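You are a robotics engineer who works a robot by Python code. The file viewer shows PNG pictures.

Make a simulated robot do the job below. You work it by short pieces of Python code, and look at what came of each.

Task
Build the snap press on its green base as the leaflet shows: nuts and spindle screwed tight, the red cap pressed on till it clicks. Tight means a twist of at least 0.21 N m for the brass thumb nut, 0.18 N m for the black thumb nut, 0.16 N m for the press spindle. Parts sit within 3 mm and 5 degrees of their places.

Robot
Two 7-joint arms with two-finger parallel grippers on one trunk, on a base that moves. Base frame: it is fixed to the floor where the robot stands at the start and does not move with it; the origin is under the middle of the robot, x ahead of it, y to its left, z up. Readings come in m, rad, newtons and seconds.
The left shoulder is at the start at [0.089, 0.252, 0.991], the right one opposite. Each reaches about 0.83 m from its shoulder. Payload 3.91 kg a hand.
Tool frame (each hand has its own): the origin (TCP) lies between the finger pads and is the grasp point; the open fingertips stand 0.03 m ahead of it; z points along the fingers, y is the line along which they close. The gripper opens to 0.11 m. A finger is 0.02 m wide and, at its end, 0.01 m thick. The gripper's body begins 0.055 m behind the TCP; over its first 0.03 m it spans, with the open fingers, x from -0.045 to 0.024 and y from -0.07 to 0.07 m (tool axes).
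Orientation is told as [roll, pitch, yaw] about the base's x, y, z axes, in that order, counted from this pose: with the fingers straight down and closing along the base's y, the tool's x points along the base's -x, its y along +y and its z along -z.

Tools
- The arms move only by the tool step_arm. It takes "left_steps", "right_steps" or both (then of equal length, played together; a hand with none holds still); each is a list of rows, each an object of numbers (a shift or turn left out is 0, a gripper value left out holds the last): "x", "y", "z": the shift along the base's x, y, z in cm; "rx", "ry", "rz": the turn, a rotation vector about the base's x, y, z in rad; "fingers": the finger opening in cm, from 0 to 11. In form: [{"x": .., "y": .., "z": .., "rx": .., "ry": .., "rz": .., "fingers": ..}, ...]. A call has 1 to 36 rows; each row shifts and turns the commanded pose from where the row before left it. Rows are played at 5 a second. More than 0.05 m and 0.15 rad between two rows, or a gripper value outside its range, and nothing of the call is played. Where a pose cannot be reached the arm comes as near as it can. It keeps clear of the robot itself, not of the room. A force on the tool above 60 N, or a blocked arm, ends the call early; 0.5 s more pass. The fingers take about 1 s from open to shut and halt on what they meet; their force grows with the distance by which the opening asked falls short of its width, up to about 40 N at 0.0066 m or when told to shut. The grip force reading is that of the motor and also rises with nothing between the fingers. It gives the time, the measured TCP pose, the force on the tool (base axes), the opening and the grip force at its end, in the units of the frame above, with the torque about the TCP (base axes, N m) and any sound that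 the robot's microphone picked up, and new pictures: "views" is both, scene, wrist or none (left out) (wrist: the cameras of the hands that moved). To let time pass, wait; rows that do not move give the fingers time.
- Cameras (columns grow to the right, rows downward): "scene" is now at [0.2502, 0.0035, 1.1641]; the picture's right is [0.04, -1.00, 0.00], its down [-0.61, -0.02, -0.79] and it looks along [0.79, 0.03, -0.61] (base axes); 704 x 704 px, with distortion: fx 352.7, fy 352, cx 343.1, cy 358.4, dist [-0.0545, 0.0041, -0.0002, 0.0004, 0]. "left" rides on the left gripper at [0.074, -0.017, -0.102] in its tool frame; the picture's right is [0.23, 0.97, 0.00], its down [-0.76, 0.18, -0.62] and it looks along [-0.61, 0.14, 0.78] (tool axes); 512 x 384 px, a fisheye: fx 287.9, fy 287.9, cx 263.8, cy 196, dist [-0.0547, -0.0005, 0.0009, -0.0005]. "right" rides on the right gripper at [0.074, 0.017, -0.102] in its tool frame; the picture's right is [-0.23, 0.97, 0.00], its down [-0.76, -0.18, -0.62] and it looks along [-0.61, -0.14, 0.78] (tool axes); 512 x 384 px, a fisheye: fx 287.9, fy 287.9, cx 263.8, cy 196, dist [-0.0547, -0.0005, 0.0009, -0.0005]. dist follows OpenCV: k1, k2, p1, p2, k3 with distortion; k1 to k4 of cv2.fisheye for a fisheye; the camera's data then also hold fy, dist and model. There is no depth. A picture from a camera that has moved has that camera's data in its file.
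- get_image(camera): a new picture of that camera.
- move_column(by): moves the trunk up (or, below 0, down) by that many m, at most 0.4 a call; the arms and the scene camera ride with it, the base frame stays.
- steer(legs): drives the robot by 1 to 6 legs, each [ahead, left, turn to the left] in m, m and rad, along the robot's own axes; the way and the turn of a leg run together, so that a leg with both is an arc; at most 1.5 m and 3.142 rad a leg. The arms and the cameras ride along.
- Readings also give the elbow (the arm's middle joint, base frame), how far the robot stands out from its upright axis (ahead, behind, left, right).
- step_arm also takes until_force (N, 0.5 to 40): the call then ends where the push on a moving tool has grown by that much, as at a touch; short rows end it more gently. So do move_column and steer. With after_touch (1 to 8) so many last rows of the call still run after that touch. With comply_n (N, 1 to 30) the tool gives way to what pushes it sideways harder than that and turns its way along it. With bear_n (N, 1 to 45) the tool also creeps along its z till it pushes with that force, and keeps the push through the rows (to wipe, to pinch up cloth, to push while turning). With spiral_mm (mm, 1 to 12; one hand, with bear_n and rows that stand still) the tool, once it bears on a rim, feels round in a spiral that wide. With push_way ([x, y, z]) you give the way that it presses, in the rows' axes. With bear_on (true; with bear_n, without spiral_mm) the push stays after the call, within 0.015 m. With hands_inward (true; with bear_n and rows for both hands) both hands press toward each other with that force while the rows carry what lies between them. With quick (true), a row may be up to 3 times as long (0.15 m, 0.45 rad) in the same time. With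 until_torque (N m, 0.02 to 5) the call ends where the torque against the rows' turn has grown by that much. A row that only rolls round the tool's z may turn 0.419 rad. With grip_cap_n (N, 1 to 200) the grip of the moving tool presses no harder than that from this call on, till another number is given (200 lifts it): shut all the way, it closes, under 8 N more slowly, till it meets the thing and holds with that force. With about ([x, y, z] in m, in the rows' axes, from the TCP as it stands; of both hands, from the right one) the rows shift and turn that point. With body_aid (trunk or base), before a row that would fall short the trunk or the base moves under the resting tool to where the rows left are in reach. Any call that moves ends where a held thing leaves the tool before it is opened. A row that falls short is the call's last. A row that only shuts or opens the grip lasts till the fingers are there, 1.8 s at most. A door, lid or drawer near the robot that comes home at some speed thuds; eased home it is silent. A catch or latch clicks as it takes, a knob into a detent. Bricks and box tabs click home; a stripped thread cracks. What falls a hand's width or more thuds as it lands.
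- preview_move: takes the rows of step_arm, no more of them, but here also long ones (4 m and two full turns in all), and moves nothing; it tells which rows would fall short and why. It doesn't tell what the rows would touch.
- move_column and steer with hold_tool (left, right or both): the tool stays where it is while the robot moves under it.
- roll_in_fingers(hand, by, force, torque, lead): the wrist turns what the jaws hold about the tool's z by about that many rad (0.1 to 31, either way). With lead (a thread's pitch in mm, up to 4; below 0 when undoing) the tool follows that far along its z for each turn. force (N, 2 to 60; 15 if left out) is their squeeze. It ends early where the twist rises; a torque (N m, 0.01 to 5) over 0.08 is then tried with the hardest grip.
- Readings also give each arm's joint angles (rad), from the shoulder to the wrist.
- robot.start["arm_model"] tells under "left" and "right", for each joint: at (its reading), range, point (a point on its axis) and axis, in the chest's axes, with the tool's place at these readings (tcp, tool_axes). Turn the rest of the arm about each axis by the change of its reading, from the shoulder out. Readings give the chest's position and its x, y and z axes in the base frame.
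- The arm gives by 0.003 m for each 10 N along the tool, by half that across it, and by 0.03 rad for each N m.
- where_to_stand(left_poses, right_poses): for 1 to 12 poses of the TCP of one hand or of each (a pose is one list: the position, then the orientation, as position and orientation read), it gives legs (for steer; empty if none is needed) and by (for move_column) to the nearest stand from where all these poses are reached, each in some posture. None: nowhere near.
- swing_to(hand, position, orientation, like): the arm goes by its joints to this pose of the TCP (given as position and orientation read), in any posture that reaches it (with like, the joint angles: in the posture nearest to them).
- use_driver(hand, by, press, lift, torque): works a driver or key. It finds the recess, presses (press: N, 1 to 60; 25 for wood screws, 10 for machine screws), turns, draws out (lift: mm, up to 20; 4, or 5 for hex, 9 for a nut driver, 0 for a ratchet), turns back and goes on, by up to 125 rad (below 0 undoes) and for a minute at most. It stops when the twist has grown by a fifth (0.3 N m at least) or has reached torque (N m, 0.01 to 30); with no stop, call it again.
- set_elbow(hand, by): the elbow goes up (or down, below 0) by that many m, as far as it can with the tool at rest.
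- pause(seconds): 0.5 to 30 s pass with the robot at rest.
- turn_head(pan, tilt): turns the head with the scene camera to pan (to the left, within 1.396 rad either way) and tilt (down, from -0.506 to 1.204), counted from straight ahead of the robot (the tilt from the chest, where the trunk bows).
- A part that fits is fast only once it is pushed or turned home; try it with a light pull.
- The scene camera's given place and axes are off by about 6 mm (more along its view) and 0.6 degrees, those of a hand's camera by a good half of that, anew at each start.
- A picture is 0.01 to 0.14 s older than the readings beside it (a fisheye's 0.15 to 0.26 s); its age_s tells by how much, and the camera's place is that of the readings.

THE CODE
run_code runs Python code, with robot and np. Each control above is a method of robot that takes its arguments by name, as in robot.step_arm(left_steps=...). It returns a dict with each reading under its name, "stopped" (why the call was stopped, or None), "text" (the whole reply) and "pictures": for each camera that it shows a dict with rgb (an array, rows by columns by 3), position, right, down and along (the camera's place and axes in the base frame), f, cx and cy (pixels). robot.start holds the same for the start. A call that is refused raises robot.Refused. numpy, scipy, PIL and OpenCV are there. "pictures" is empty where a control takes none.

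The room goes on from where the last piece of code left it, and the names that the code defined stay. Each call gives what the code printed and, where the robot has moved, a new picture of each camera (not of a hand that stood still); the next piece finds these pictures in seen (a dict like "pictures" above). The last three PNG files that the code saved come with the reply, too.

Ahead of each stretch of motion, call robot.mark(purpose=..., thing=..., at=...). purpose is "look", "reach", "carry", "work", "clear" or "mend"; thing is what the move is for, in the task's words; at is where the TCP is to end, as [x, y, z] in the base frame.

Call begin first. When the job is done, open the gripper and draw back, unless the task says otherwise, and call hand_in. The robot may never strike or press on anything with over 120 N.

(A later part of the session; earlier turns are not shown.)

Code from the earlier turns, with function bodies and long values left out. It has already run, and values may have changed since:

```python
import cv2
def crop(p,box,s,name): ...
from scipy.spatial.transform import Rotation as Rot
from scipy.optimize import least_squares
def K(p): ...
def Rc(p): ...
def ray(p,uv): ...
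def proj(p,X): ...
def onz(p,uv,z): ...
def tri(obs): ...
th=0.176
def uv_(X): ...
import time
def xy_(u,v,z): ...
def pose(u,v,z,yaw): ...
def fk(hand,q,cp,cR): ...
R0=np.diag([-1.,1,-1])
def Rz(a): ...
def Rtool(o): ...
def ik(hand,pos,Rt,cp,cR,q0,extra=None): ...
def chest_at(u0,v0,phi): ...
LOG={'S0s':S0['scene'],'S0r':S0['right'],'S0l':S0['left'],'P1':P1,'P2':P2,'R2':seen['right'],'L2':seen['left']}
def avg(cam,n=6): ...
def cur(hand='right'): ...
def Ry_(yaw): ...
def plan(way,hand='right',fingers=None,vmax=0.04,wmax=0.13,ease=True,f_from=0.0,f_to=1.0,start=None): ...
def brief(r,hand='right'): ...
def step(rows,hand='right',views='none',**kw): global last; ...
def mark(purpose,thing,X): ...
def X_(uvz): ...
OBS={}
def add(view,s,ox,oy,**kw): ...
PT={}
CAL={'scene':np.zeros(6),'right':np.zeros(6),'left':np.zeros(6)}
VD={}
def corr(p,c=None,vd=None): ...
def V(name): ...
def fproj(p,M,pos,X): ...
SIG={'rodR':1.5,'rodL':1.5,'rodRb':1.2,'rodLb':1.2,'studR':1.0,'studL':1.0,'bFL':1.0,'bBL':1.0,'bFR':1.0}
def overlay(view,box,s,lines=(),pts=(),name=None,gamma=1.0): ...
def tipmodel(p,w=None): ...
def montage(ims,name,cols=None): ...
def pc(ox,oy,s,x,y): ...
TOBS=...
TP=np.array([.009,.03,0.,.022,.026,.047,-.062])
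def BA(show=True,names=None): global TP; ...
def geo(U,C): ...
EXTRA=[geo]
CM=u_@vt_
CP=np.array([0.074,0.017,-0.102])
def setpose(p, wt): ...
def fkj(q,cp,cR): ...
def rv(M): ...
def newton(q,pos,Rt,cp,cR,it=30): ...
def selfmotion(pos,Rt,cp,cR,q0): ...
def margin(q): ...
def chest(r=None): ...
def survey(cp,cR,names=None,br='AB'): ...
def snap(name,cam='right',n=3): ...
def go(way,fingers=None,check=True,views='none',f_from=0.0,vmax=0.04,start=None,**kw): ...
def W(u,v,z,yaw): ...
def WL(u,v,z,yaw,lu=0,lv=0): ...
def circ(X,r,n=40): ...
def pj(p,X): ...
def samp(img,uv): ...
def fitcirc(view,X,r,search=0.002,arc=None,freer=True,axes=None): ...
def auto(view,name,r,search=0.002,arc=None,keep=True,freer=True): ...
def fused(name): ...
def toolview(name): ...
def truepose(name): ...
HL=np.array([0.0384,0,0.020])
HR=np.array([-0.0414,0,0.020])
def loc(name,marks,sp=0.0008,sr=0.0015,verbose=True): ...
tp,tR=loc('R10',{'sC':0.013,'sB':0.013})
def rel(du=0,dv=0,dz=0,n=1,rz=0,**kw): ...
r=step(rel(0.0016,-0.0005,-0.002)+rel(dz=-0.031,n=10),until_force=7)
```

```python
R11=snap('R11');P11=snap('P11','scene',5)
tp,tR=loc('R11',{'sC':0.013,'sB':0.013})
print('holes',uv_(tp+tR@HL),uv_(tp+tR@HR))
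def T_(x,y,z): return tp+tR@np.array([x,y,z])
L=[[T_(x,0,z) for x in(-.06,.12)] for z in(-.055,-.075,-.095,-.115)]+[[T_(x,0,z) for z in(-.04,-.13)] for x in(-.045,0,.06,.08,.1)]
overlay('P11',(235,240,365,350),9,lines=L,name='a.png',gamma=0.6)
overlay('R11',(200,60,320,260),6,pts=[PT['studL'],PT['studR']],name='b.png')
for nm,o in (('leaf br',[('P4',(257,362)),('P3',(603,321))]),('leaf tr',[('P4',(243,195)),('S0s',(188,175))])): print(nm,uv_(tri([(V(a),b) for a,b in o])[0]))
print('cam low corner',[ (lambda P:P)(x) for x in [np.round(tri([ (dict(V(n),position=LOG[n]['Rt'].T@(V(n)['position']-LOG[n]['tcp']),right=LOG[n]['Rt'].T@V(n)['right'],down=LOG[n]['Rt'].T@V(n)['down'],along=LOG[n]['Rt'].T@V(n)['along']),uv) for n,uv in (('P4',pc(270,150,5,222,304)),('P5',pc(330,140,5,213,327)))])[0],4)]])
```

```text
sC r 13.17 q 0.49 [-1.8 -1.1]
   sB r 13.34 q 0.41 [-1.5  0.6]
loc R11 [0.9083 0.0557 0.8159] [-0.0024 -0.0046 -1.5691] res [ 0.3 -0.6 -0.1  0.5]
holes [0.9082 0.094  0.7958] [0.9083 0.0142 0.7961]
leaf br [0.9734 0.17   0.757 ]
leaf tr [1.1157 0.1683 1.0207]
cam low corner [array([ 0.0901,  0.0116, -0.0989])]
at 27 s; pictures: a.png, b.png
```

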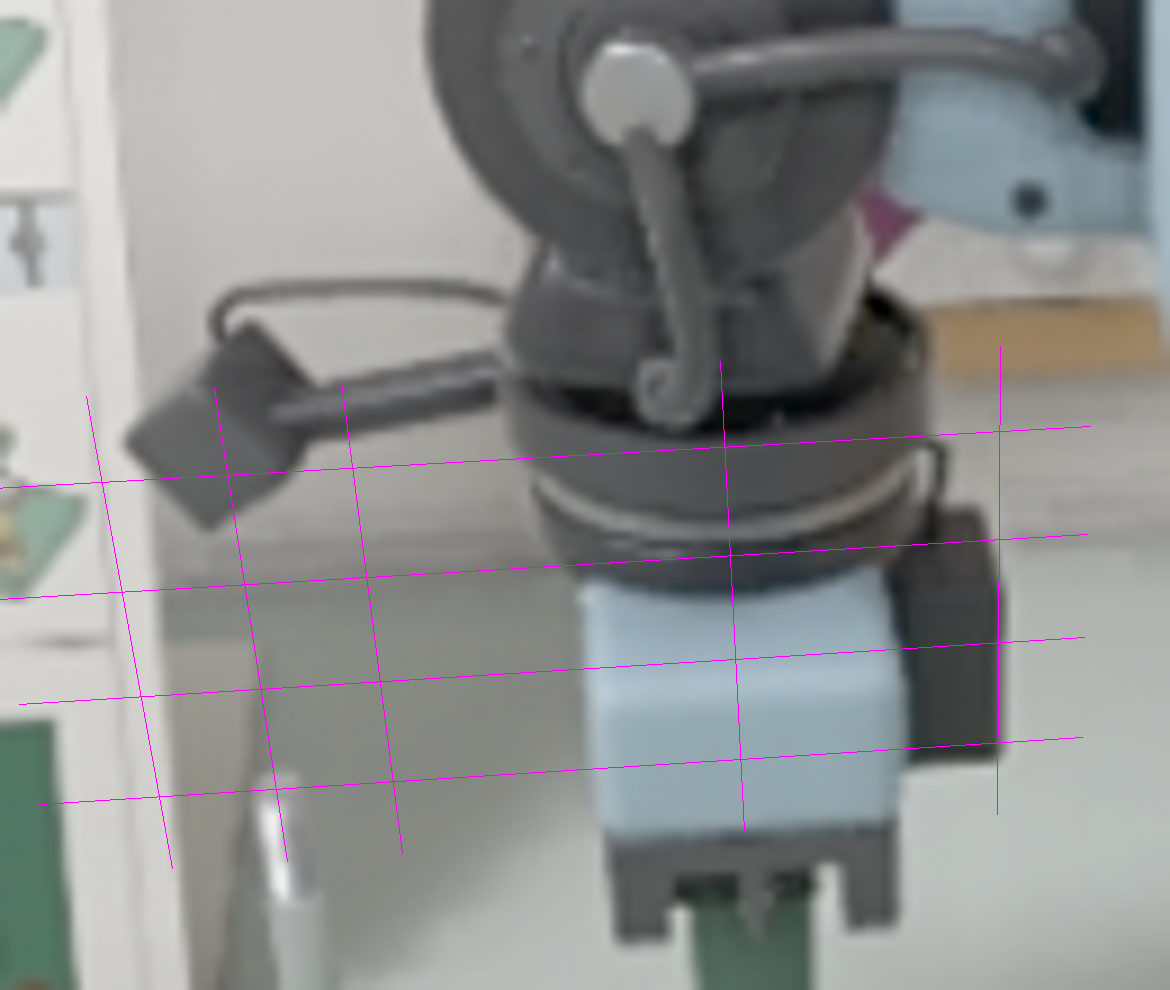

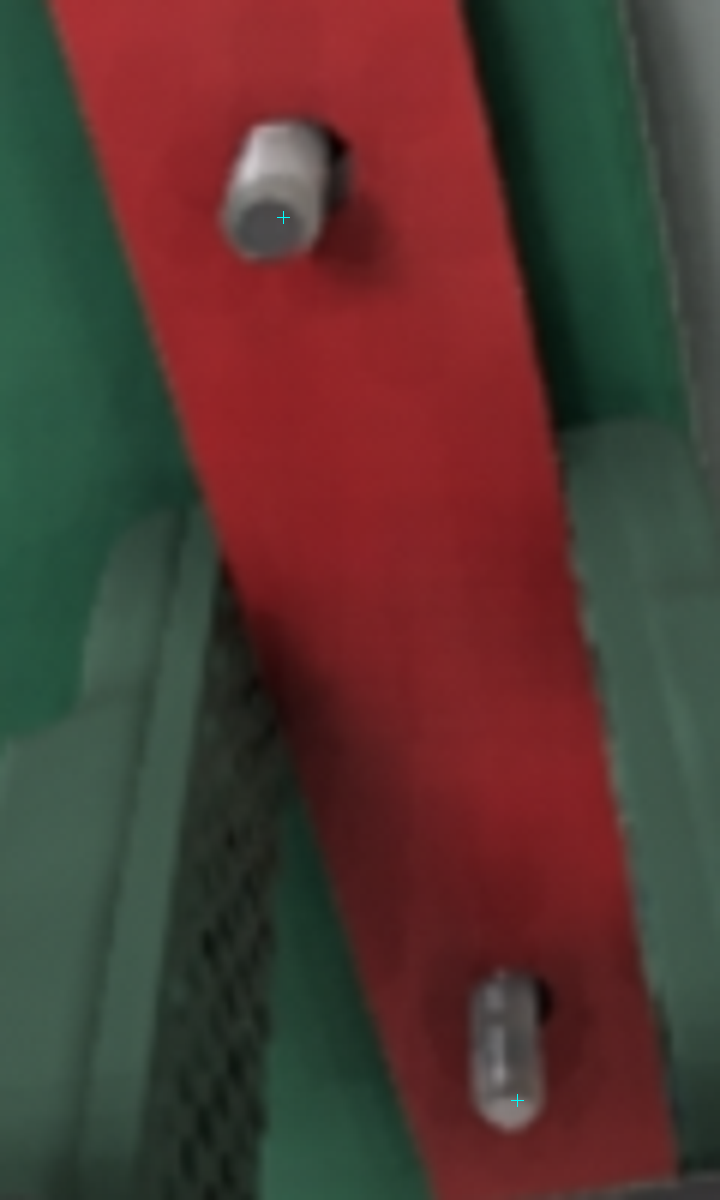

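```python
add('R11',6,200,60,studL=(267,226),studR=(510,1108))
for v in('R10','R11'):
    auto(v,'sC',0.013);auto(v,'sB',0.013)
SIG[('studL','R11')]=0.5;SIG[('studR','R11')]=0.7
mark('clear','red bar',xy_(0.9076,0.05,0.87))
r=step([dict(fingers=3.8),dict()])
mark('reach','black thumb nut',xy_(0.931,-0.199,0.80))
r=go([W(0.9076,0.054,0.86,-1.571),W(0.912,-0.03,0.915,-1.8),W(0.925,-0.15,0.92,-2.7),W(0.927,-0.199,0.905,-3.14),W(0.929,-0.199,0.86,-3.14)])
R12=snap('R12')
d=BA(show=['sC','sB','studL','studR','rodL','rodR','nutA'])
overlay('R12',(0,0,512,290),2.7,pts=[PT[k] for k in('nutA','wheel','tube2','tube1','dB','dO','dW','yel1')],name='a.png')
```

```text
R10 sC [0.8334 0.0549 0.7992] r 13.06 mm q 0.50 shift [-0.2 -0.1]
R10 sB [0.7959 0.1577 0.7999] r 12.66 mm q 0.40 shift [ 0.6 -0.2]
R11 sC [0.8331 0.0547 0.7992] r 13.01 mm q 0.49 shift [-0.4 -0.3]
R11 sB [0.7956 0.1578 0.7999] r 13.08 mm q 0.42 shift [ 0.2 -0.1]
t 27.9 uvz [0.9105 0.0554 0.8163] ori [-0.003 -0.005 -1.572] F(uvz) [0.6 0.1 0.3] T [0.01 0.01 0.01] w 0.0382 gf 0.0
   q [2.461, 1.222, -1.848, 1.73, -1.487, 1.531, -0.237] elbow [ 0.81  -0.233  1.019] chest z 1.004 stopped: None
   >> right joints allow a turn about the tool's z of: [3.142, -2.793]
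t 31.8 uvz [ 0.9258 -0.2008  0.8574] ori [ 0.     0.002 -3.141] F(uvz) [-0.3 -0.  -0.3] T [ 0.01 -0.03  0.  ] w 0.0382 gf 0.0
   q [2.417, 1.838, -1.562, 1.81, -1.576, 1.792, 0.812] elbow [ 0.7  -0.4   0.98] chest z 1.0042 stopped: None
   >> right joints allow a turn about the tool's z of: [2.094, -3.665]
scene [ 2.6 -1.3 -2.8 -1.4 10.4  0.5] +- [0.5 0.8 0.7 1.2 1.1 1. ]
right [-3.2 -1.6  9.8  1.5  6.2 -2.3] +- [0.2 0.5 0.7 1.4 1.  0.9]
rms {'P1': 0.25, 'P3': 0.54, 'P4': 0.38, 'P6': 0.37, 'R10': 0.57, 'R11': 0.29, 'R2': 0.48, 'R3': 0.62, 'R5': 0.45, 'R6': 0.29, 'R7': 0.29, 'R8': 0.36, 'R9': 0.53, 'S0s': 0.3}
TP [  9.487   29.4806   0.6438  22.9367  25.1485  45.9209 -63.9757]
sB      [0.7957 0.1579 0.7997] sd [0.4 0.3 0.9] maxres 1.0 R10
sC      [0.8336 0.0549 0.7994] sd [0.3 0.3 0.9] maxres 0.7 P3
rodR    [ 0.8335 -0.015   0.9186] sd [0.6 0.5 0.9] maxres 1.7 R2
rodL    [0.8334 0.1249 0.9187] sd [0.5 0.4 0.9] maxres 0.9 R3
studR   [0.9075 0.0145 0.8097] sd [0.5 0.6 1. ] maxres 0.5 P4
studL   [0.9075 0.0946 0.8097] sd [0.3 0.4 1. ] maxres 0.8 P4
nutA    [ 0.9319 -0.1993  0.7796] sd [0.6 0.5 1.1] maxres 0.6 R5
at 32 s; pictures: scene, right, a.png
```

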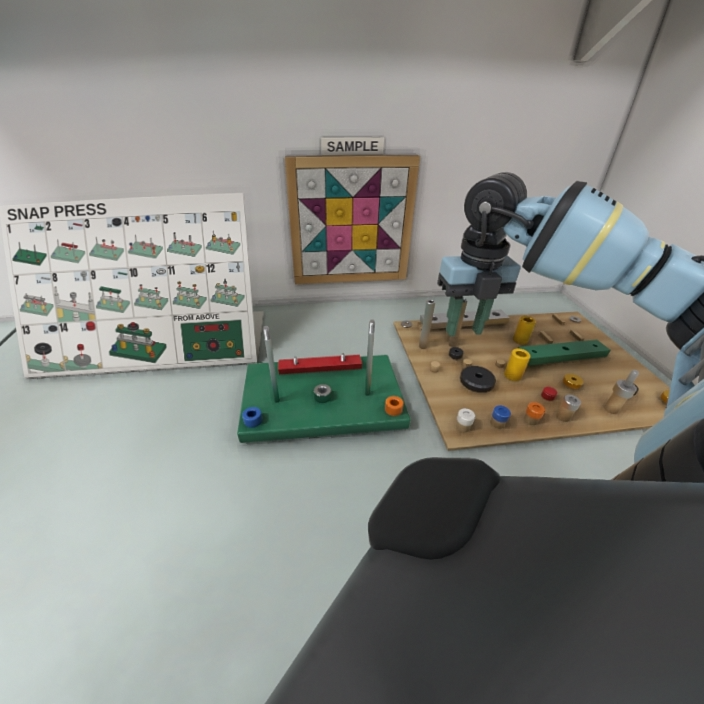

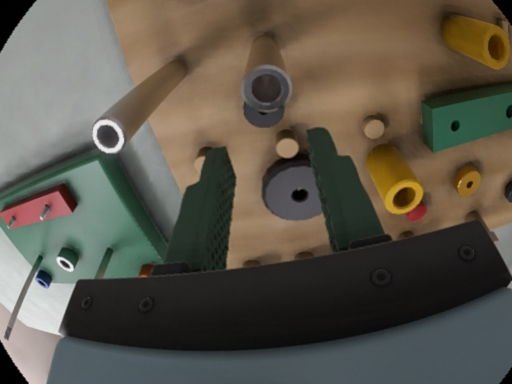

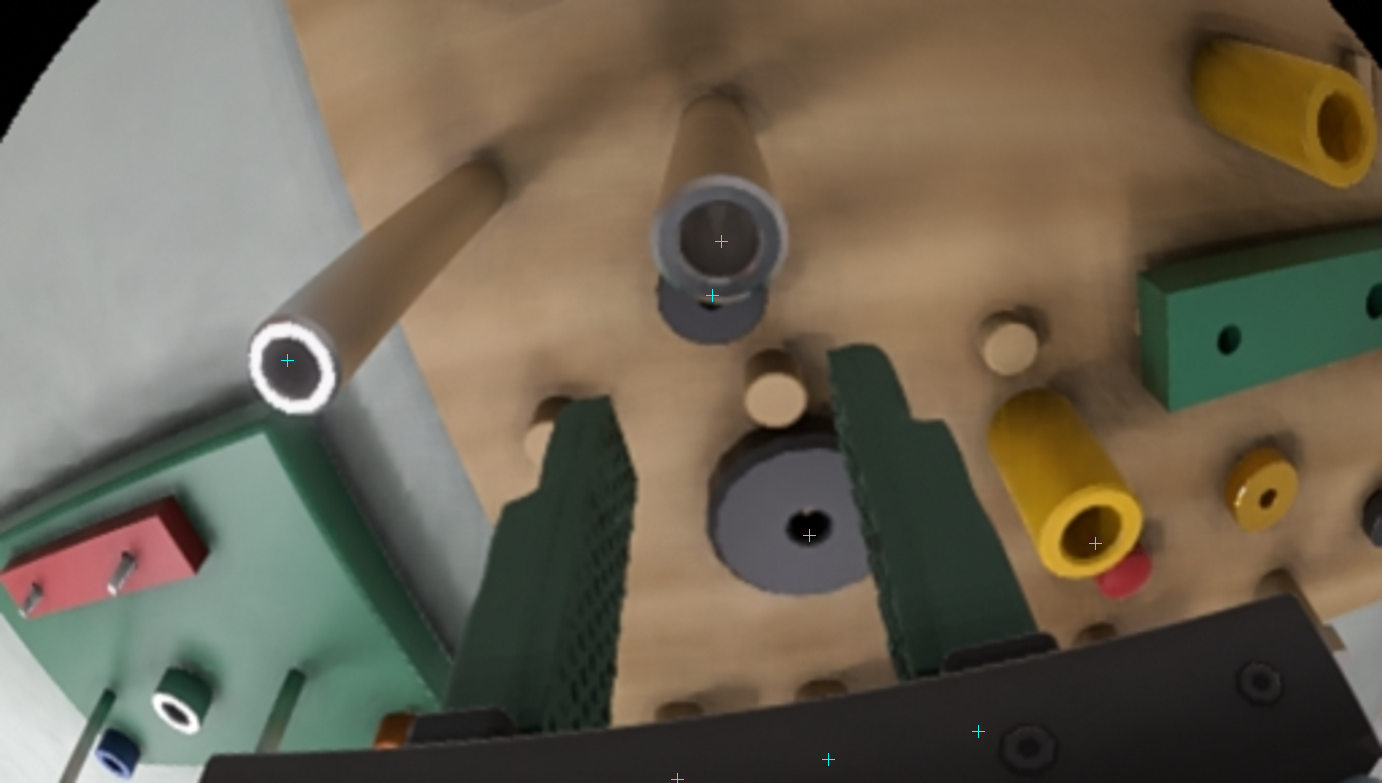

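```python
add('R12',2.7,0,0,tube1=(292,366),tube2=(719,237),wheel=(809,527),yel1=(1090,532),yel2=(1340,126),gL=(1229,340),brassL=(1268,498),sC=(176,713),sB=(112,761))
SIG[('sB','R12')]=1.0;SIG[('sC','R12')]=0.8
d=BA(show=['tube1','tube2','wheel','yel1','yel2','gL','gC','gR','nutA','sC'])
auto('R12','nutA',0.0128,arc=(th+1.9,th+4.4),keep=False,freer=False)
auto('R12','tube2',0.007,keep=False);auto('R12','tube2',0.0043,keep=False);auto('R12','wheel',0.028,keep=False);auto('R12','yel1',0.013,keep=False);auto('R12','yel1',0.008,keep=False)
tp,tR=truepose('R12'); print(uv_(tp),Rot.from_matrix(tR@R0.T).as_euler('xyz')-[0,0,th])
overlay('R12',(225,55,335,225),6,lines=[circ(PT['nutA'],.0128),circ(PT['tube2'],.007),circ(PT['wheel'],.005)],name='a.png',gamma=0.6)
```

```text
scene [ 2.7 -1.5 -3.1 -1.9  9.9  0.9] +- [0.5 0.8 0.7 1.2 1.  1. ]
right [-3.3 -1.7  9.5  1.1  7.1 -1.7] +- [0.2 0.5 0.7 1.3 0.9 0.9]
rms {'P1': 0.29, 'P3': 0.55, 'P4': 0.41, 'P6': 0.48, 'R10': 0.53, 'R11': 0.32, 'R12': 0.5, 'R2': 0.5, 'R3': 0.63, 'R5': 0.48, 'R6': 0.34, 'R7': 0.3, 'R8': 0.37, 'R9': 0.49, 'S0s': 0.33}
TP [  9.5106  29.4761   0.7112  23.1074  25.1551  45.9304 -64.1658]
sC      [0.8336 0.055  0.7993] sd [0.3 0.3 0.9] maxres 0.7 P3
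wheel   [ 0.859  -0.2105  0.7814] sd [0.4 0.3 0.9] maxres 0.9 R6
yel1    [ 0.8677 -0.2819  0.815 ] sd [0.4 0.4 0.9] maxres 1.5 R5
yel2    [ 0.9713 -0.3531  0.815 ] sd [0.5 0.6 0.9] maxres 0.8 R3
gC      [ 0.909  -0.4065  0.787 ] sd [0.4 0.5 1. ] maxres 0.5 S0s
gL      [ 0.9021 -0.3377  0.7874] sd [0.6 0.7 1. ] maxres 1.8 R3
gR      [ 0.9145 -0.4738  0.7869] sd [0.5 0.6 1. ] maxres 1.3 P6
nutA    [ 0.9323 -0.1993  0.7792] sd [0.6 0.4 1. ] maxres 0.7 R5
tube1   [ 0.9703 -0.1488  0.8652] sd [0.4 0.4 0.9] maxres 0.5 P1
tube2   [ 0.9705 -0.2088  0.8651] sd [0.4 0.3 0.9] maxres 0.6 S0s
R12 nutA [ 0.9309 -0.1993  0.7792] r 12.80 mm q 0.37 shift [-1.3 -0. ]
R12 tube2 [ 0.97   -0.2087  0.8651] r 6.94 mm q 0.30 shift [-0.6  0. ]
R12 tube2 [ 0.9704 -0.2087  0.8651] r 4.69 mm q 0.40 shift [-0.2  0. ]
R12 wheel [ 0.8618 -0.2109  0.7814] r 28.58 mm q 0.27 shift [ 2.8 -0.4]
R12 yel1 [ 0.8674 -0.2853  0.815 ] r 11.75 mm q 0.40 shift [-0.3 -3.4]
R12 yel1 [ 0.8681 -0.2817  0.815 ] r 8.48 mm q 0.55 shift [0.4 0.2]
[ 0.9258 -0.2008  0.8579] [ 0.0007  0.0009 -3.1411]
at 32 s; pictures: a.png
```

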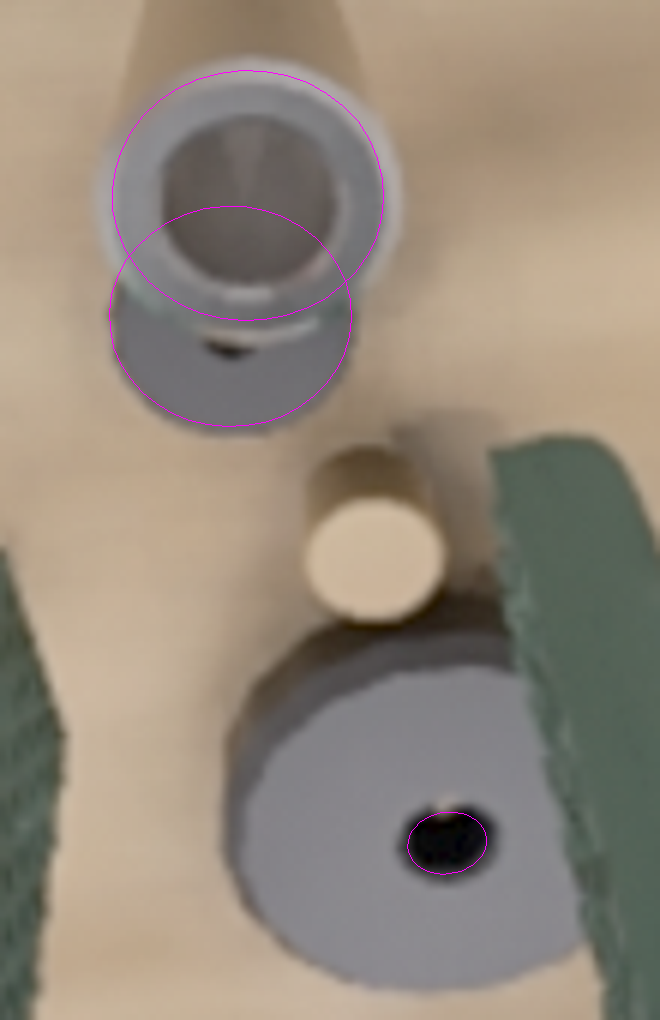

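```python
r=go([W(0.931,-0.1993,0.83,-3.1416),W(0.931,-0.1993,0.800,-3.1416)],start=(tp,tR),vmax=0.015,until_force=8)
R13=snap('R13')
def inhand(name,z,r,guess=(0,0),search=0.004,arc=None,freer=True):
    tv=toolview(name); C,rr,q=fitcirc(tv,[guess[0],guess[1],z],r,search,arc,freer)
    print('in hand',(C*1000).round(2),'r %.2f q %.2f'%(rr*1000,q)); return C
zt=LOG['R13']['tcp'][2]-0.780
C=inhand('R13',zt,0.003)
overlay(toolview('R13'),(160,60,380,270),5,lines=[circ(C,.003),circ(C,.0128)],pts=[[0,0,zt]],name='a.png',gamma=0.6)
```

```text
t 34.6 uvz [ 0.9312 -0.1968  0.8032] ori [-0.002  0.004 -3.141] F(uvz) [-0.6  0.4  0.8] T [ 0.01  0.02 -0.01] w 0.0382 gf 0.0
   q [2.332, 1.836, -1.663, 1.803, -1.597, 1.607, 0.806] elbow [ 0.695 -0.399  0.982] chest z 1.0042 stopped: None
   >> right joints allow a turn about the tool's z of: [2.094, -3.665]
in hand [ 3.93 -5.   22.72] r 3.96 q 0.16
at 35 s; pictures: scene, right, a.png
```

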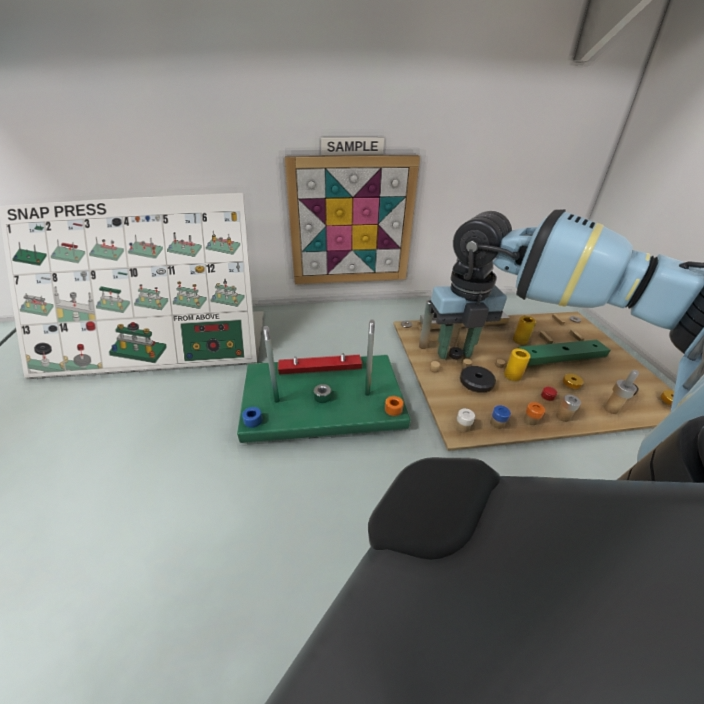

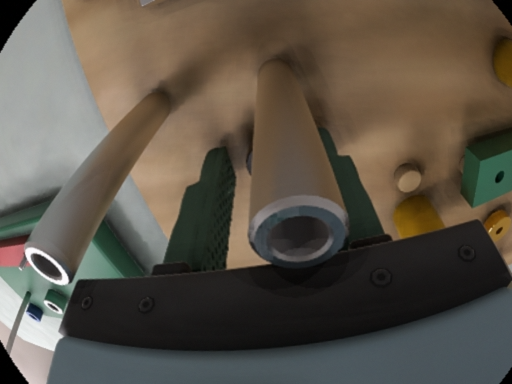

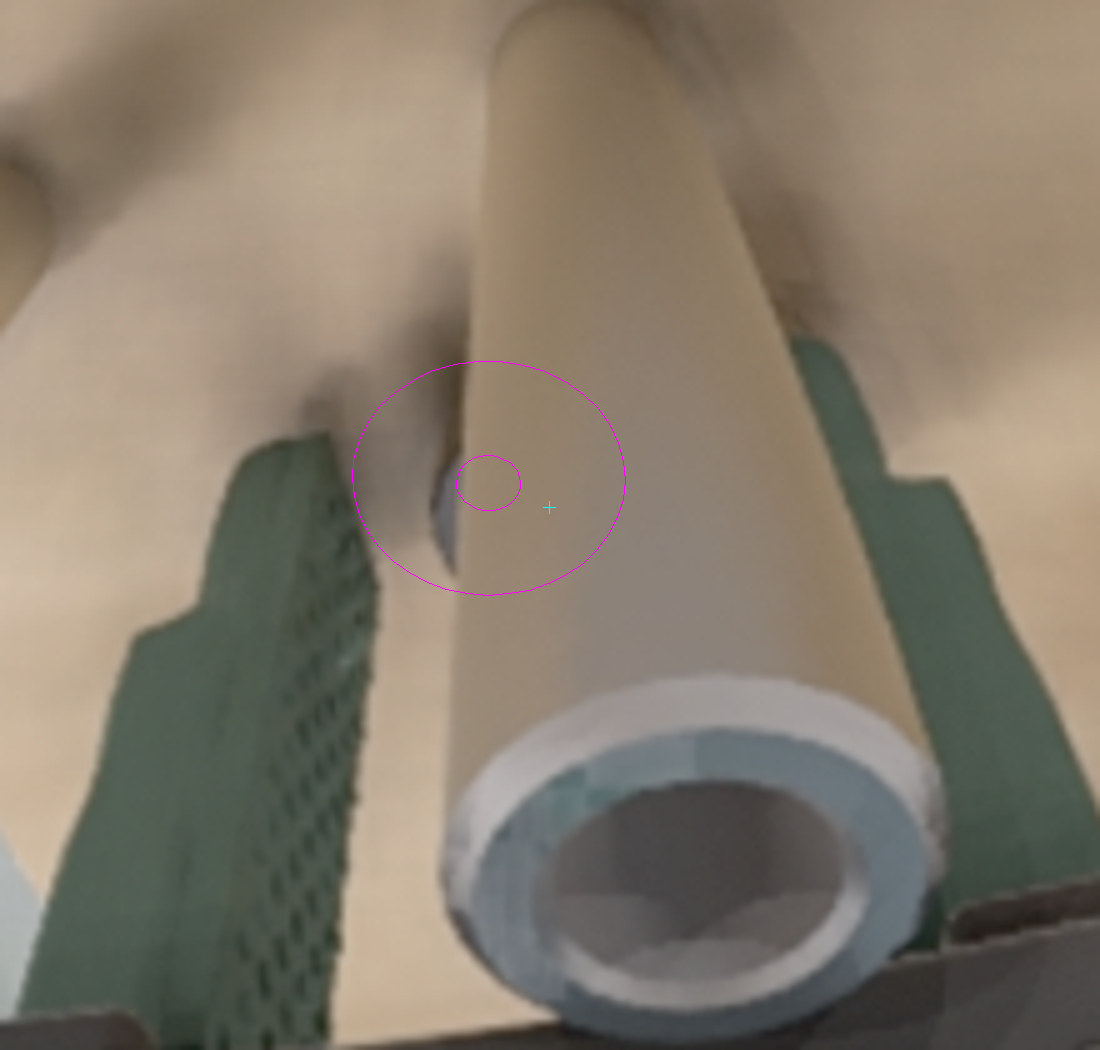

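```python
tp,tR=loc('R13',{'tube2':0.0046,'tube1':0.0046})
tgt=np.array([0.9315,-0.1993,0.800]); e=tgt-uv_(tp); print(e)
overlay('R13',(0,180,400,300),3.4,lines=[circ(PT['tube2'],.0046),circ(PT['tube1'],.0046),circ(PT['tube2'],.007),circ(PT['tube1'],.007)],name='a.png')
```

```text
tube2 r 4.70 q 0.30 [-2.3  0.5]
   tube1 r 5.23 q 0.51 [-2.7  3.9]
loc R13 [ 0.9326 -0.1977  0.8012] [-0.0006  0.0037 -3.141 ] res [ 0.   0.2  0.  -0.5]
[-0.0011 -0.0016 -0.0012]
at 35 s; pictures: a.png
```

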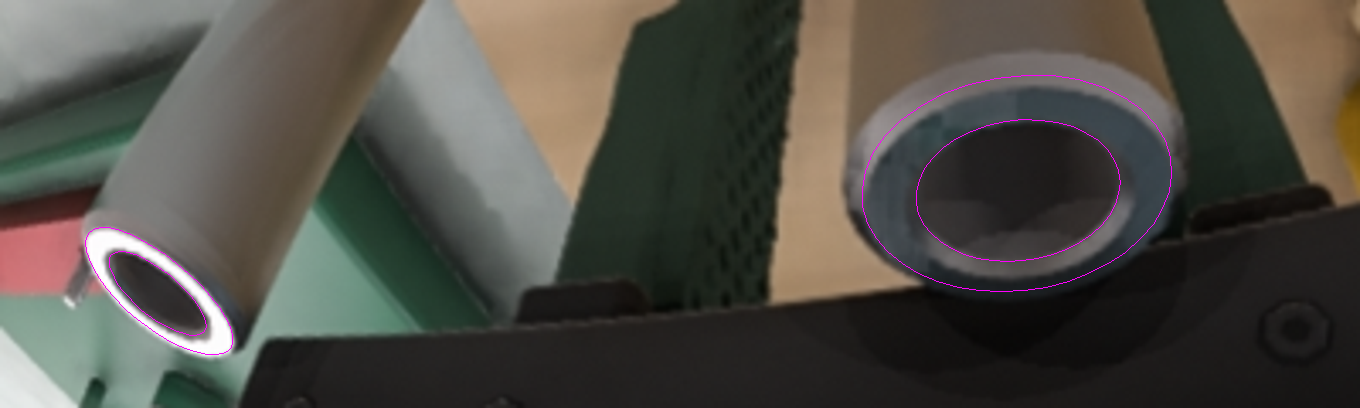

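```python
r=step(rel(-0.0005,-0.0016,-0.0015)+[dict(fingers=0.0)])
if 0.022<r['right_width']<0.029:
    mark('carry','black thumb nut',xy_(0.9075,0.0145,0.835))
    r=go([W(0.928,-0.199,0.85,-3.14),W(0.922,-0.19,0.90,-3.0),W(0.912,-0.08,0.915,-2.2),W(0.9075,0.0,0.895,-1.65),W(0.9075,0.0145,0.865,-1.571)])
    R14=snap('R14');P14=snap('P14','scene',5)
    C=inhand('R14',0.020,0.003)
    tp,tR=loc('R14',{'sC':0.013})
    overlay('R14',(100,0,400,280),4.3,lines=[circ(tp+tR@C,.003),circ(tp+tR@C,.0128)],pts=[PT['studL'],PT['studR'],PT['sC']],name='a.png',gamma=0.7)
```

```text
t 35.3 uvz [ 0.9323 -0.1974  0.8006] ori [-0.002  0.004 -3.141] F(uvz) [-0.3  0.7  0.1] T [-0.01 -0.03 -0.03] w 0.0247 gf 40.3
   q [2.328, 1.841, -1.667, 1.803, -1.599, 1.6, 0.803] elbow [ 0.695 -0.4    0.978] chest z 1.0042 stopped: None
   >> right joints allow a turn about the tool's z of: [2.094, -3.665]
t 38.9 uvz [0.909  0.0143 0.8633] ori [ 0.007 -0.003 -1.572] F(uvz) [-0.1  0.  -0.2] T [ 0.01 -0.    0.02] w 0.0247 gf 40.0
   q [2.293, 1.34, -1.494, 1.794, -1.52, 1.73, -0.271] elbow [ 0.801 -0.269  1.002] chest z 1.0023 stopped: None
   >> right joints allow a turn about the tool's z of: [3.142, -2.618]
in hand [-2.29 -0.3  20.  ] r 3.18 q 0.39
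   sC r 12.64 q 0.49 [2. 2.]
loc R14 [0.9077 0.0126 0.8641] [ 0.0062 -0.0033 -1.5717] res [-0.1  0.4]
at 39 s; pictures: scene, right, a.png
```

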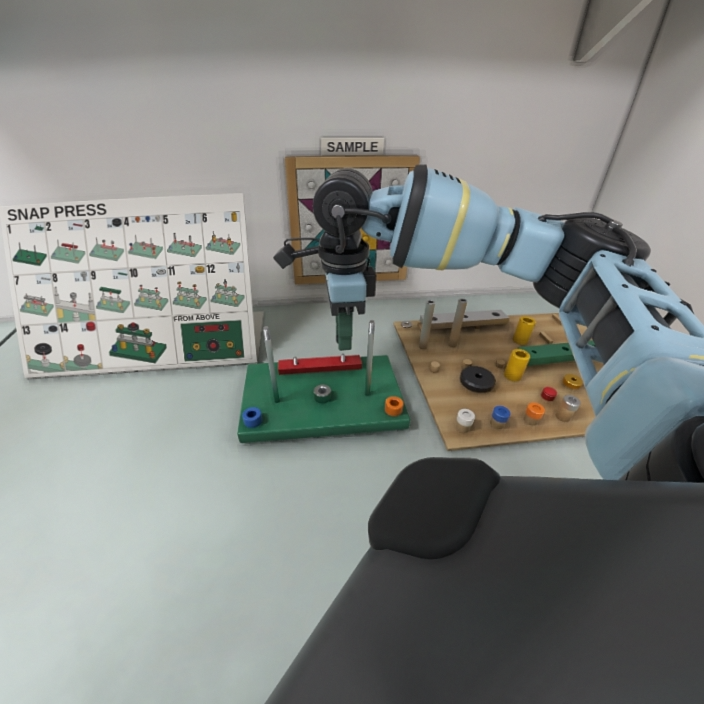

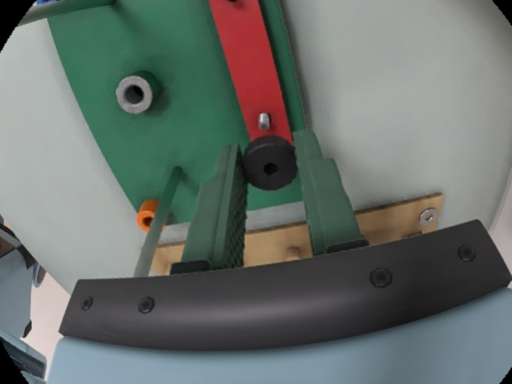

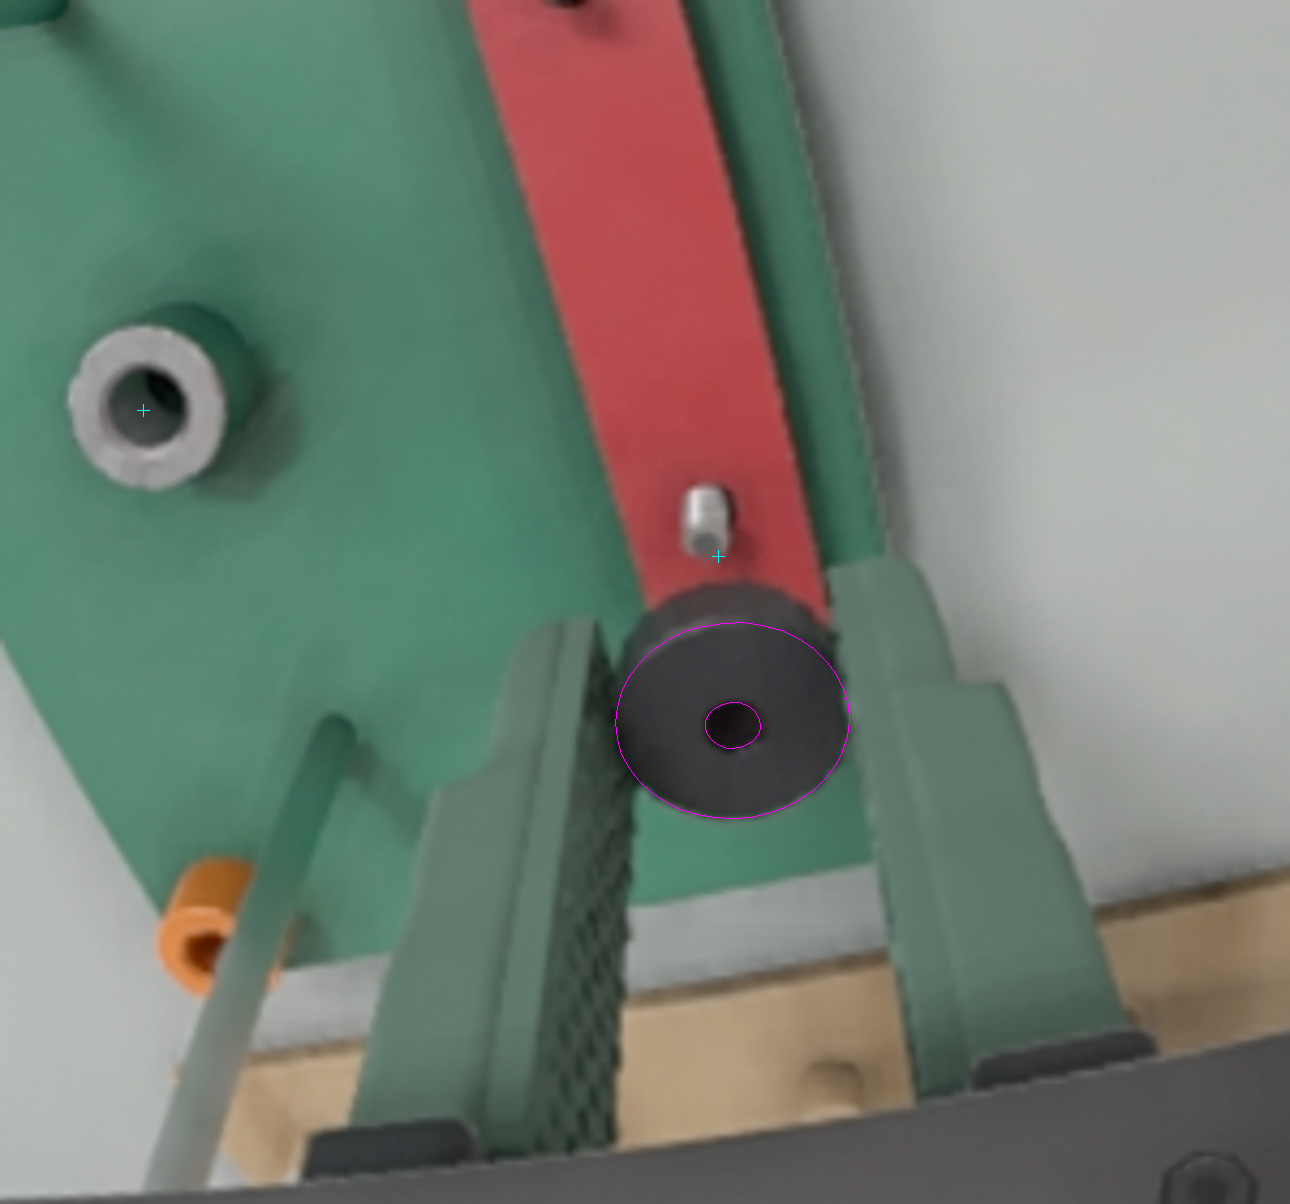

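```python
for v in ('P4','P6','P9','P11','P14'):
    VD.setdefault(v,np.zeros(6)); o=[]
    for k,rr in (('sB',.0065),('sO',.0065),('sC',.013),('dB',.012),('dW',.012)):
        C,_,q=fitcirc(v,PT[k],rr,0.002); o.append((uv_(C-PT[k])*1000).round(1)[:2].tolist())
    print(v,o)
m={'sC':pc(100,0,4.3,147,406),'studR':pc(100,0,4.3,705,543),'rodRb':pc(100,0,4.3,335,733),'sO':pc(100,0,4.3,206,951),'washL':(428.5,216.5),'bBL':(442,194)}
tp,tR=loc('R14',m)
overlay('R14',(0,0,512,280),2.7,pts=[PT[k] for k in m]+[PT['rodLb']],name='a.png',gamma=0.7)
```

```text
P4 [[-0.1, 1.0], [0.0, -0.2], [-0.3, 0.6], [-0.9, 0.4], [-0.7, 0.2]]
P6 [[0.1, 1.0], [0.1, -0.1], [-0.3, 0.8], [-1.0, 0.3], [-0.6, 0.1]]
P9 [[0.3, 1.1], [0.3, -0.6], [-2.2, 1.2], [-0.6, 0.1], [-0.1, -0.2]]
P11 [[-0.1, 1.1], [0.0, -0.3], [-1.8, 2.2], [-0.6, 0.4], [-0.3, -0.1]]
P14 [[0.2, 1.2], [0.1, -0.4], [-0.4, 1.0], [-0.7, 0.3], [-0.5, 0.2]]
loc R14 [0.9087 0.012  0.8672] [ 0.007  -0.0056 -1.5746] res [-0.7 -0.7  1.   0.2 -0.5 -0.3  0.3  0.8 -0.5  0.   0.   1.4]
at 39 s; pictures: a.png
```

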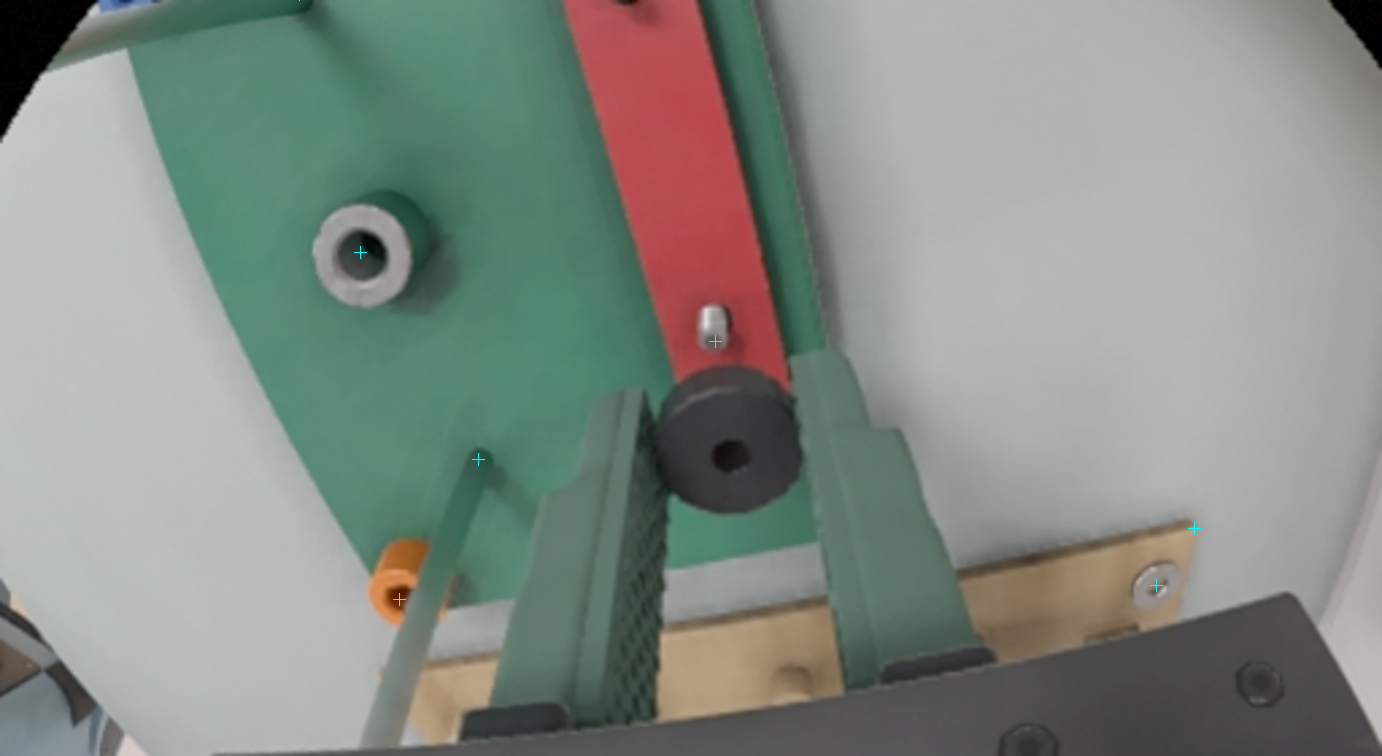

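```python
for k,p in LOG.items():
    if 'pos0' in p:
        Rt_c=p['M0'].T@CM; tcp_c=p['pos0']-Rt_c@CP
        print(k,(uv_(tcp_c-p['tcp0'])*1000).round(1),(rv(Rt_c@p['Rt0'].T)*1000).round(1))
import inspect
VPR={'right':[.0008]*3+[.0015]*3,'scene':[.0004]*3+[.001]*3,'left':[.0008]*3+[.0015]*3}
def BA(show=True,names=None):
    global TP
    from scipy.sparse import lil_matrix
    names=names or list(OBS); views=sorted({v for n in names for v in OBS[n]}|{t[0] for t in TOBS}); cams=['scene','right','left']
    idx={v:([i for i,n in enumerate(names) if v in OBS[n]]) for v in views}
    uvs={v:np.array([OBS[names[i]][v] for i in idx[v]]).reshape(-1,2) for v in views}
    sg={v:np.array([SIG.get((names[i],v),SIG.get(names[i],0.5)) for i in idx[v]]) for v in views}
    Ms={v:Rc(LOG[v]) for v in views}
    for n in names:
        if n not in PT: PT[n]=tri([(V(v),uv) for v,uv in OBS[n].items()])[0]
    x0=np.r_[np.concatenate([CAL[c] for c in cams]),np.concatenate([VD.get(v,np.zeros(6)) for v in views]),np.concatenate([PT[n] for n in names]),TP]
    nv=len(views)
    pri=np.r_[[.006,.006,.01,.01,.01,.01],[.003,.003,.005,.006,.006,.006]*2]
    vp=np.concatenate([VPR[LOG[v]['cam']] if v not in('S0s','P1') else ([.001]*3+[.0015]*3) for v in views])
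    TT={v:[t for t in TOBS if t[0]==v] for v in views}
    def f(x,detail=False):
        C=x[:18].reshape(3,6);Dv=x[18:18+6*nv].reshape(nv,6);P=x[18+6*nv:-7].reshape(-1,3);T=x[-7:];e=[];d={};dt=[];off={}
        RR=Rot.from_rotvec(np.array([C[cams.index(LOG[v]['cam'])][3:]+Dv[j][3:] for j,v in enumerate(views)])).as_matrix()
        RC=Rot.from_rotvec(C[:,3:]).as_matrix()
        for j,v in enumerate(views):
            p=LOG[v];ci=cams.index(p['cam']);c=C[ci]+Dv[j];M=Ms[v]
            M2=(M.T@RR[j]).T;pos=p['position']+M.T@c[:3]
            if idx[v]:
                r_=fproj(p,M2,pos,P[idx[v]])-uvs[v]; d[v]=r_; e.append((r_/sg[v][:,None]).ravel())
            tt=TT[v]
            if tt:
                tcp=p['tcp']
                if ci: M2=(M.T@RC[ci]).T;pos=p['position']+M.T@C[ci][:3]
                elif v in PAIR: jj=views.index(PAIR[v]); tcp=LOG[PAIR[v]]['tcp']+Ms[PAIR[v]].T@Dv[jj][:3]
                Q=np.array([[t[2]*T[0],t[3]*(p['width']/2+T[2]),T[1]] if t[1]=='pad' else [T[3],t[3]*T[4 if t[1]=='s1' else 5],T[6]] for t in tt])
                r_=fproj(p,M2,pos,Q@p['Rt'].T+tcp)-np.array([t[4] for t in tt]); dt.append((v,r_.round(1).tolist()))
                e.append((r_/np.array([t[5] for t in tt])[:,None]).ravel())
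        if detail: return d,dt
        e+= [x[:18]/pri,Dv.ravel()/vp,[(T[1]-.0297)/.0007,T[2]/.0005]]
        U=dict(zip(names,P@Rz(th))) if EXTRA else None
        for g in EXTRA: e.append(np.atleast_1d(g(U,C)))
        return np.concatenate(e)
    s=least_squares(f,x0,loss='soft_l1',f_scale=2,x_scale=0.001,max_nfev=12,ftol=1e-4)
    x=s.x; cov=np.linalg.pinv(s.jac.T@s.jac); sd=np.sqrt(np.diag(cov)); TP=x[-7:].copy()
    for i,c in enumerate(cams): CAL[c]=x[6*i:6*i+6].copy()
    for j,v in enumerate(views): VD[v]=x[18+6*j:24+6*j].copy()
    for i,n in enumerate(names): PT[n]=x[18+6*nv+3*i:21+6*nv+3*i].copy()
    d,dt=f(x,True)
    if show:
        for i,c in enumerate(cams[:2]): print(c,(CAL[c]*1000).round(1),'+-',(sd[6*i:6*i+6]*1000).round(1))
        print('rms',{v:round(float(np.sqrt((d[v]**2).mean())),2) for v in d}); print('TP',TP*1000)
        if show is True: print(dt)
        for i,n in enumerate(names):
            if show is True or n in show:
                mx=max((np.abs(d[v][idx[v].index(i)]).max(),v) for v in OBS[n])
                print(n.ljust(7),uv_(PT[n]),'sd',(sd[18+6*nv+3*i:21+6*nv+3*i]*1000).round(1),'maxres %.1f %s'%mx)
    return d
PAIR={'P4':'R3','P5':'R5'}
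for k,v in m.items(): OBS[k]['R14']=np.array(v,float)
t=time.time();d=BA(show=['sC','sO','sB','studR','studL','rodR','rodL','washL','nutB','dW']);print(time.time()-t)
for k,p in LOG.items():
    if 'pos0' in p and k in d:
        tp,tR=truepose(k); print(k,uv_(p['tcp0']),(uv_(tp-p['tcp0'])*1000).round(1),(rv(tR@p['Rt0'].T)*1000).round(1))
```

```text
S0r [-1.5  0.1  1.1] [ 1.7  0.4 -0.7]
R2 [-0.4 -1.1 -1.1] [0.5 0.2 0.1]
R3 [ 1.5  1.2 -0.8] [0.  0.6 1.5]
R5 [ 1.3 -0.6 -1.1] [-2.2 -0.  -0.9]
R6 [-0.6  0.  -0.2] [-2.4 -0.9 -1.1]
R7 [ 1.1 -0.2 -1. ] [-2.6  2.5  1.1]
R8 [ 1.9  1.6 -1.6] [-0.5  1.4  2.2]
R9 [ 0.7 -1.4 -2.3] [-0.1  0.9  1.3]
R10 [ 1.1 -0.1 -0. ] [ 0.4 -1.5 -1.7]
R11 [ 0.8  1.2 -0.2] [-0.6 -0.7  0.2]
R12 [ 0.1  0.4 -1.8] [-0.8 -0.4 -0.2]
R13 [ 1.6 -0.9 -1.2] [-1.4  1.   1.4]
R14 [-0.4 -0.5 -0.2] [ 1.4  0.  -0.1]
scene [ 3.3 -1.4 -2.7 -1.8  9.1  0.6] +- [0.7 0.8 0.9 1.3 1.2 1.1]
right [-3.3 -1.8  9.5  0.8  6.9 -1.8] +- [0.2 0.5 0.8 1.4 1.2 1.1]
rms {'P1': 0.29, 'P3': 0.49, 'P4': 0.41, 'P6': 0.49, 'R10': 0.15, 'R11': 0.18, 'R12': 0.35, 'R14': 0.57, 'R2': 0.45, 'R3': 0.6, 'R5': 0.46, 'R6': 0.31, 'R7': 0.24, 'R8': 0.34, 'R9': 0.38, 'S0s': 0.33}
TP [  9.5145  29.505    0.6919  23.1404  25.1598  45.9311 -64.1015]
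sO      [ 0.795  -0.0467  0.7994] sd [0.4 0.5 1. ] maxres 0.7 P4
sB      [0.7957 0.1578 0.7994] sd [0.5 0.5 1. ] maxres 1.1 R12
sC      [0.8337 0.0548 0.7994] sd [0.4 0.4 1. ] maxres 0.5 R14
rodR    [ 0.8336 -0.015   0.9182] sd [0.6 0.5 1. ] maxres 1.7 R2
rodL    [0.8334 0.1248 0.9183] sd [0.6 0.5 1. ] maxres 0.9 P3
studR   [0.9073 0.0149 0.8097] sd [0.5 0.6 1.1] maxres 0.8 R14
studL   [0.9074 0.0946 0.8097] sd [0.5 0.5 1.1] maxres 0.7 P4
dW      [ 0.7656 -0.1481  0.7932] sd [0.5 0.5 1. ] maxres 0.7 R3
nutB    [ 0.8022 -0.4604  0.7793] sd [0.6 0.7 1.1] maxres 0.5 R7
washL   [ 1.0545 -0.1382  0.7662] sd [1.2 0.7 1.3] maxres 0.8 R3
3.4595987796783447
R2 [0.6223 0.1751 1.0517] [ 0.1 -0.1 -0.4] [ 0.8 -0.   0.4]
R3 [0.7975 0.0309 0.9989] [ 0.8  0.3 -0.5] [-0.4  1.2  2.6]
R5 [ 0.8141 -0.0358  0.9909] [ 0.9 -0.8 -0.9] [-1.9 -0.3 -1.7]
R6 [ 0.8516 -0.2519  0.8984] [ 1.   0.5 -0.7] [ 0.1 -0.5  0. ]
R7 [ 0.8403 -0.4743  0.8459] [ 0.6  1.4 -0.8] [-0.4  1.4  0.9]
R8 [ 0.8459 -0.4758  0.7988] [ 1.2  0.5 -0.9] [ 0.  -0.1  0.3]
R9 [0.8905 0.0561 0.8768] [-0.4 -1.4 -1.7] [-1.   0.4 -0. ]
R10 [0.907  0.0567 0.8452] [-0.5 -0.1  1. ] [ 0.   0.2 -0.6]
R11 [0.9076 0.0552 0.8173] [ 1.   0.3 -1.4] [ 0.1 -0.7  0.3]
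R12 [ 0.9258 -0.2008  0.8574] [0.2 0.2 1.1] [-0.4  0.5  0.1]
R14 [0.909  0.0143 0.8633] [-0.5 -2.3  3.5] [-1.  -0.1 -0.5]
at 39 s; pictures: none, as the robot has not moved
```

```python
R15=snap('R15'); print(R15['age_s'],R14['age_s'],R15['pos0'],R14['pos0'])
a=cv2.cvtColor(R14['rgb'],cv2.COLOR_RGB2GRAY).astype(np.float32);b=cv2.cvtColor(R15['rgb'],cv2.COLOR_RGB2GRAY).astype(np.float32)
print(cv2.phaseCorrelate(a[60:130,100:170],b[60:130,100:170]))
VD['R15']=VD['R14'].copy()
montage([overlay(v,(230,90,310,200),8,pts=[PT['studR']]) for v in('R14','R15')],'a.png')
```

```text
0.18 0.18 [0.8953 0.2485 0.9651] [0.8953 0.2485 0.9651]
((-0.05181624797967288, -0.016266866130052904), 0.9875645877586471)
at 39 s; pictures: a.png
```

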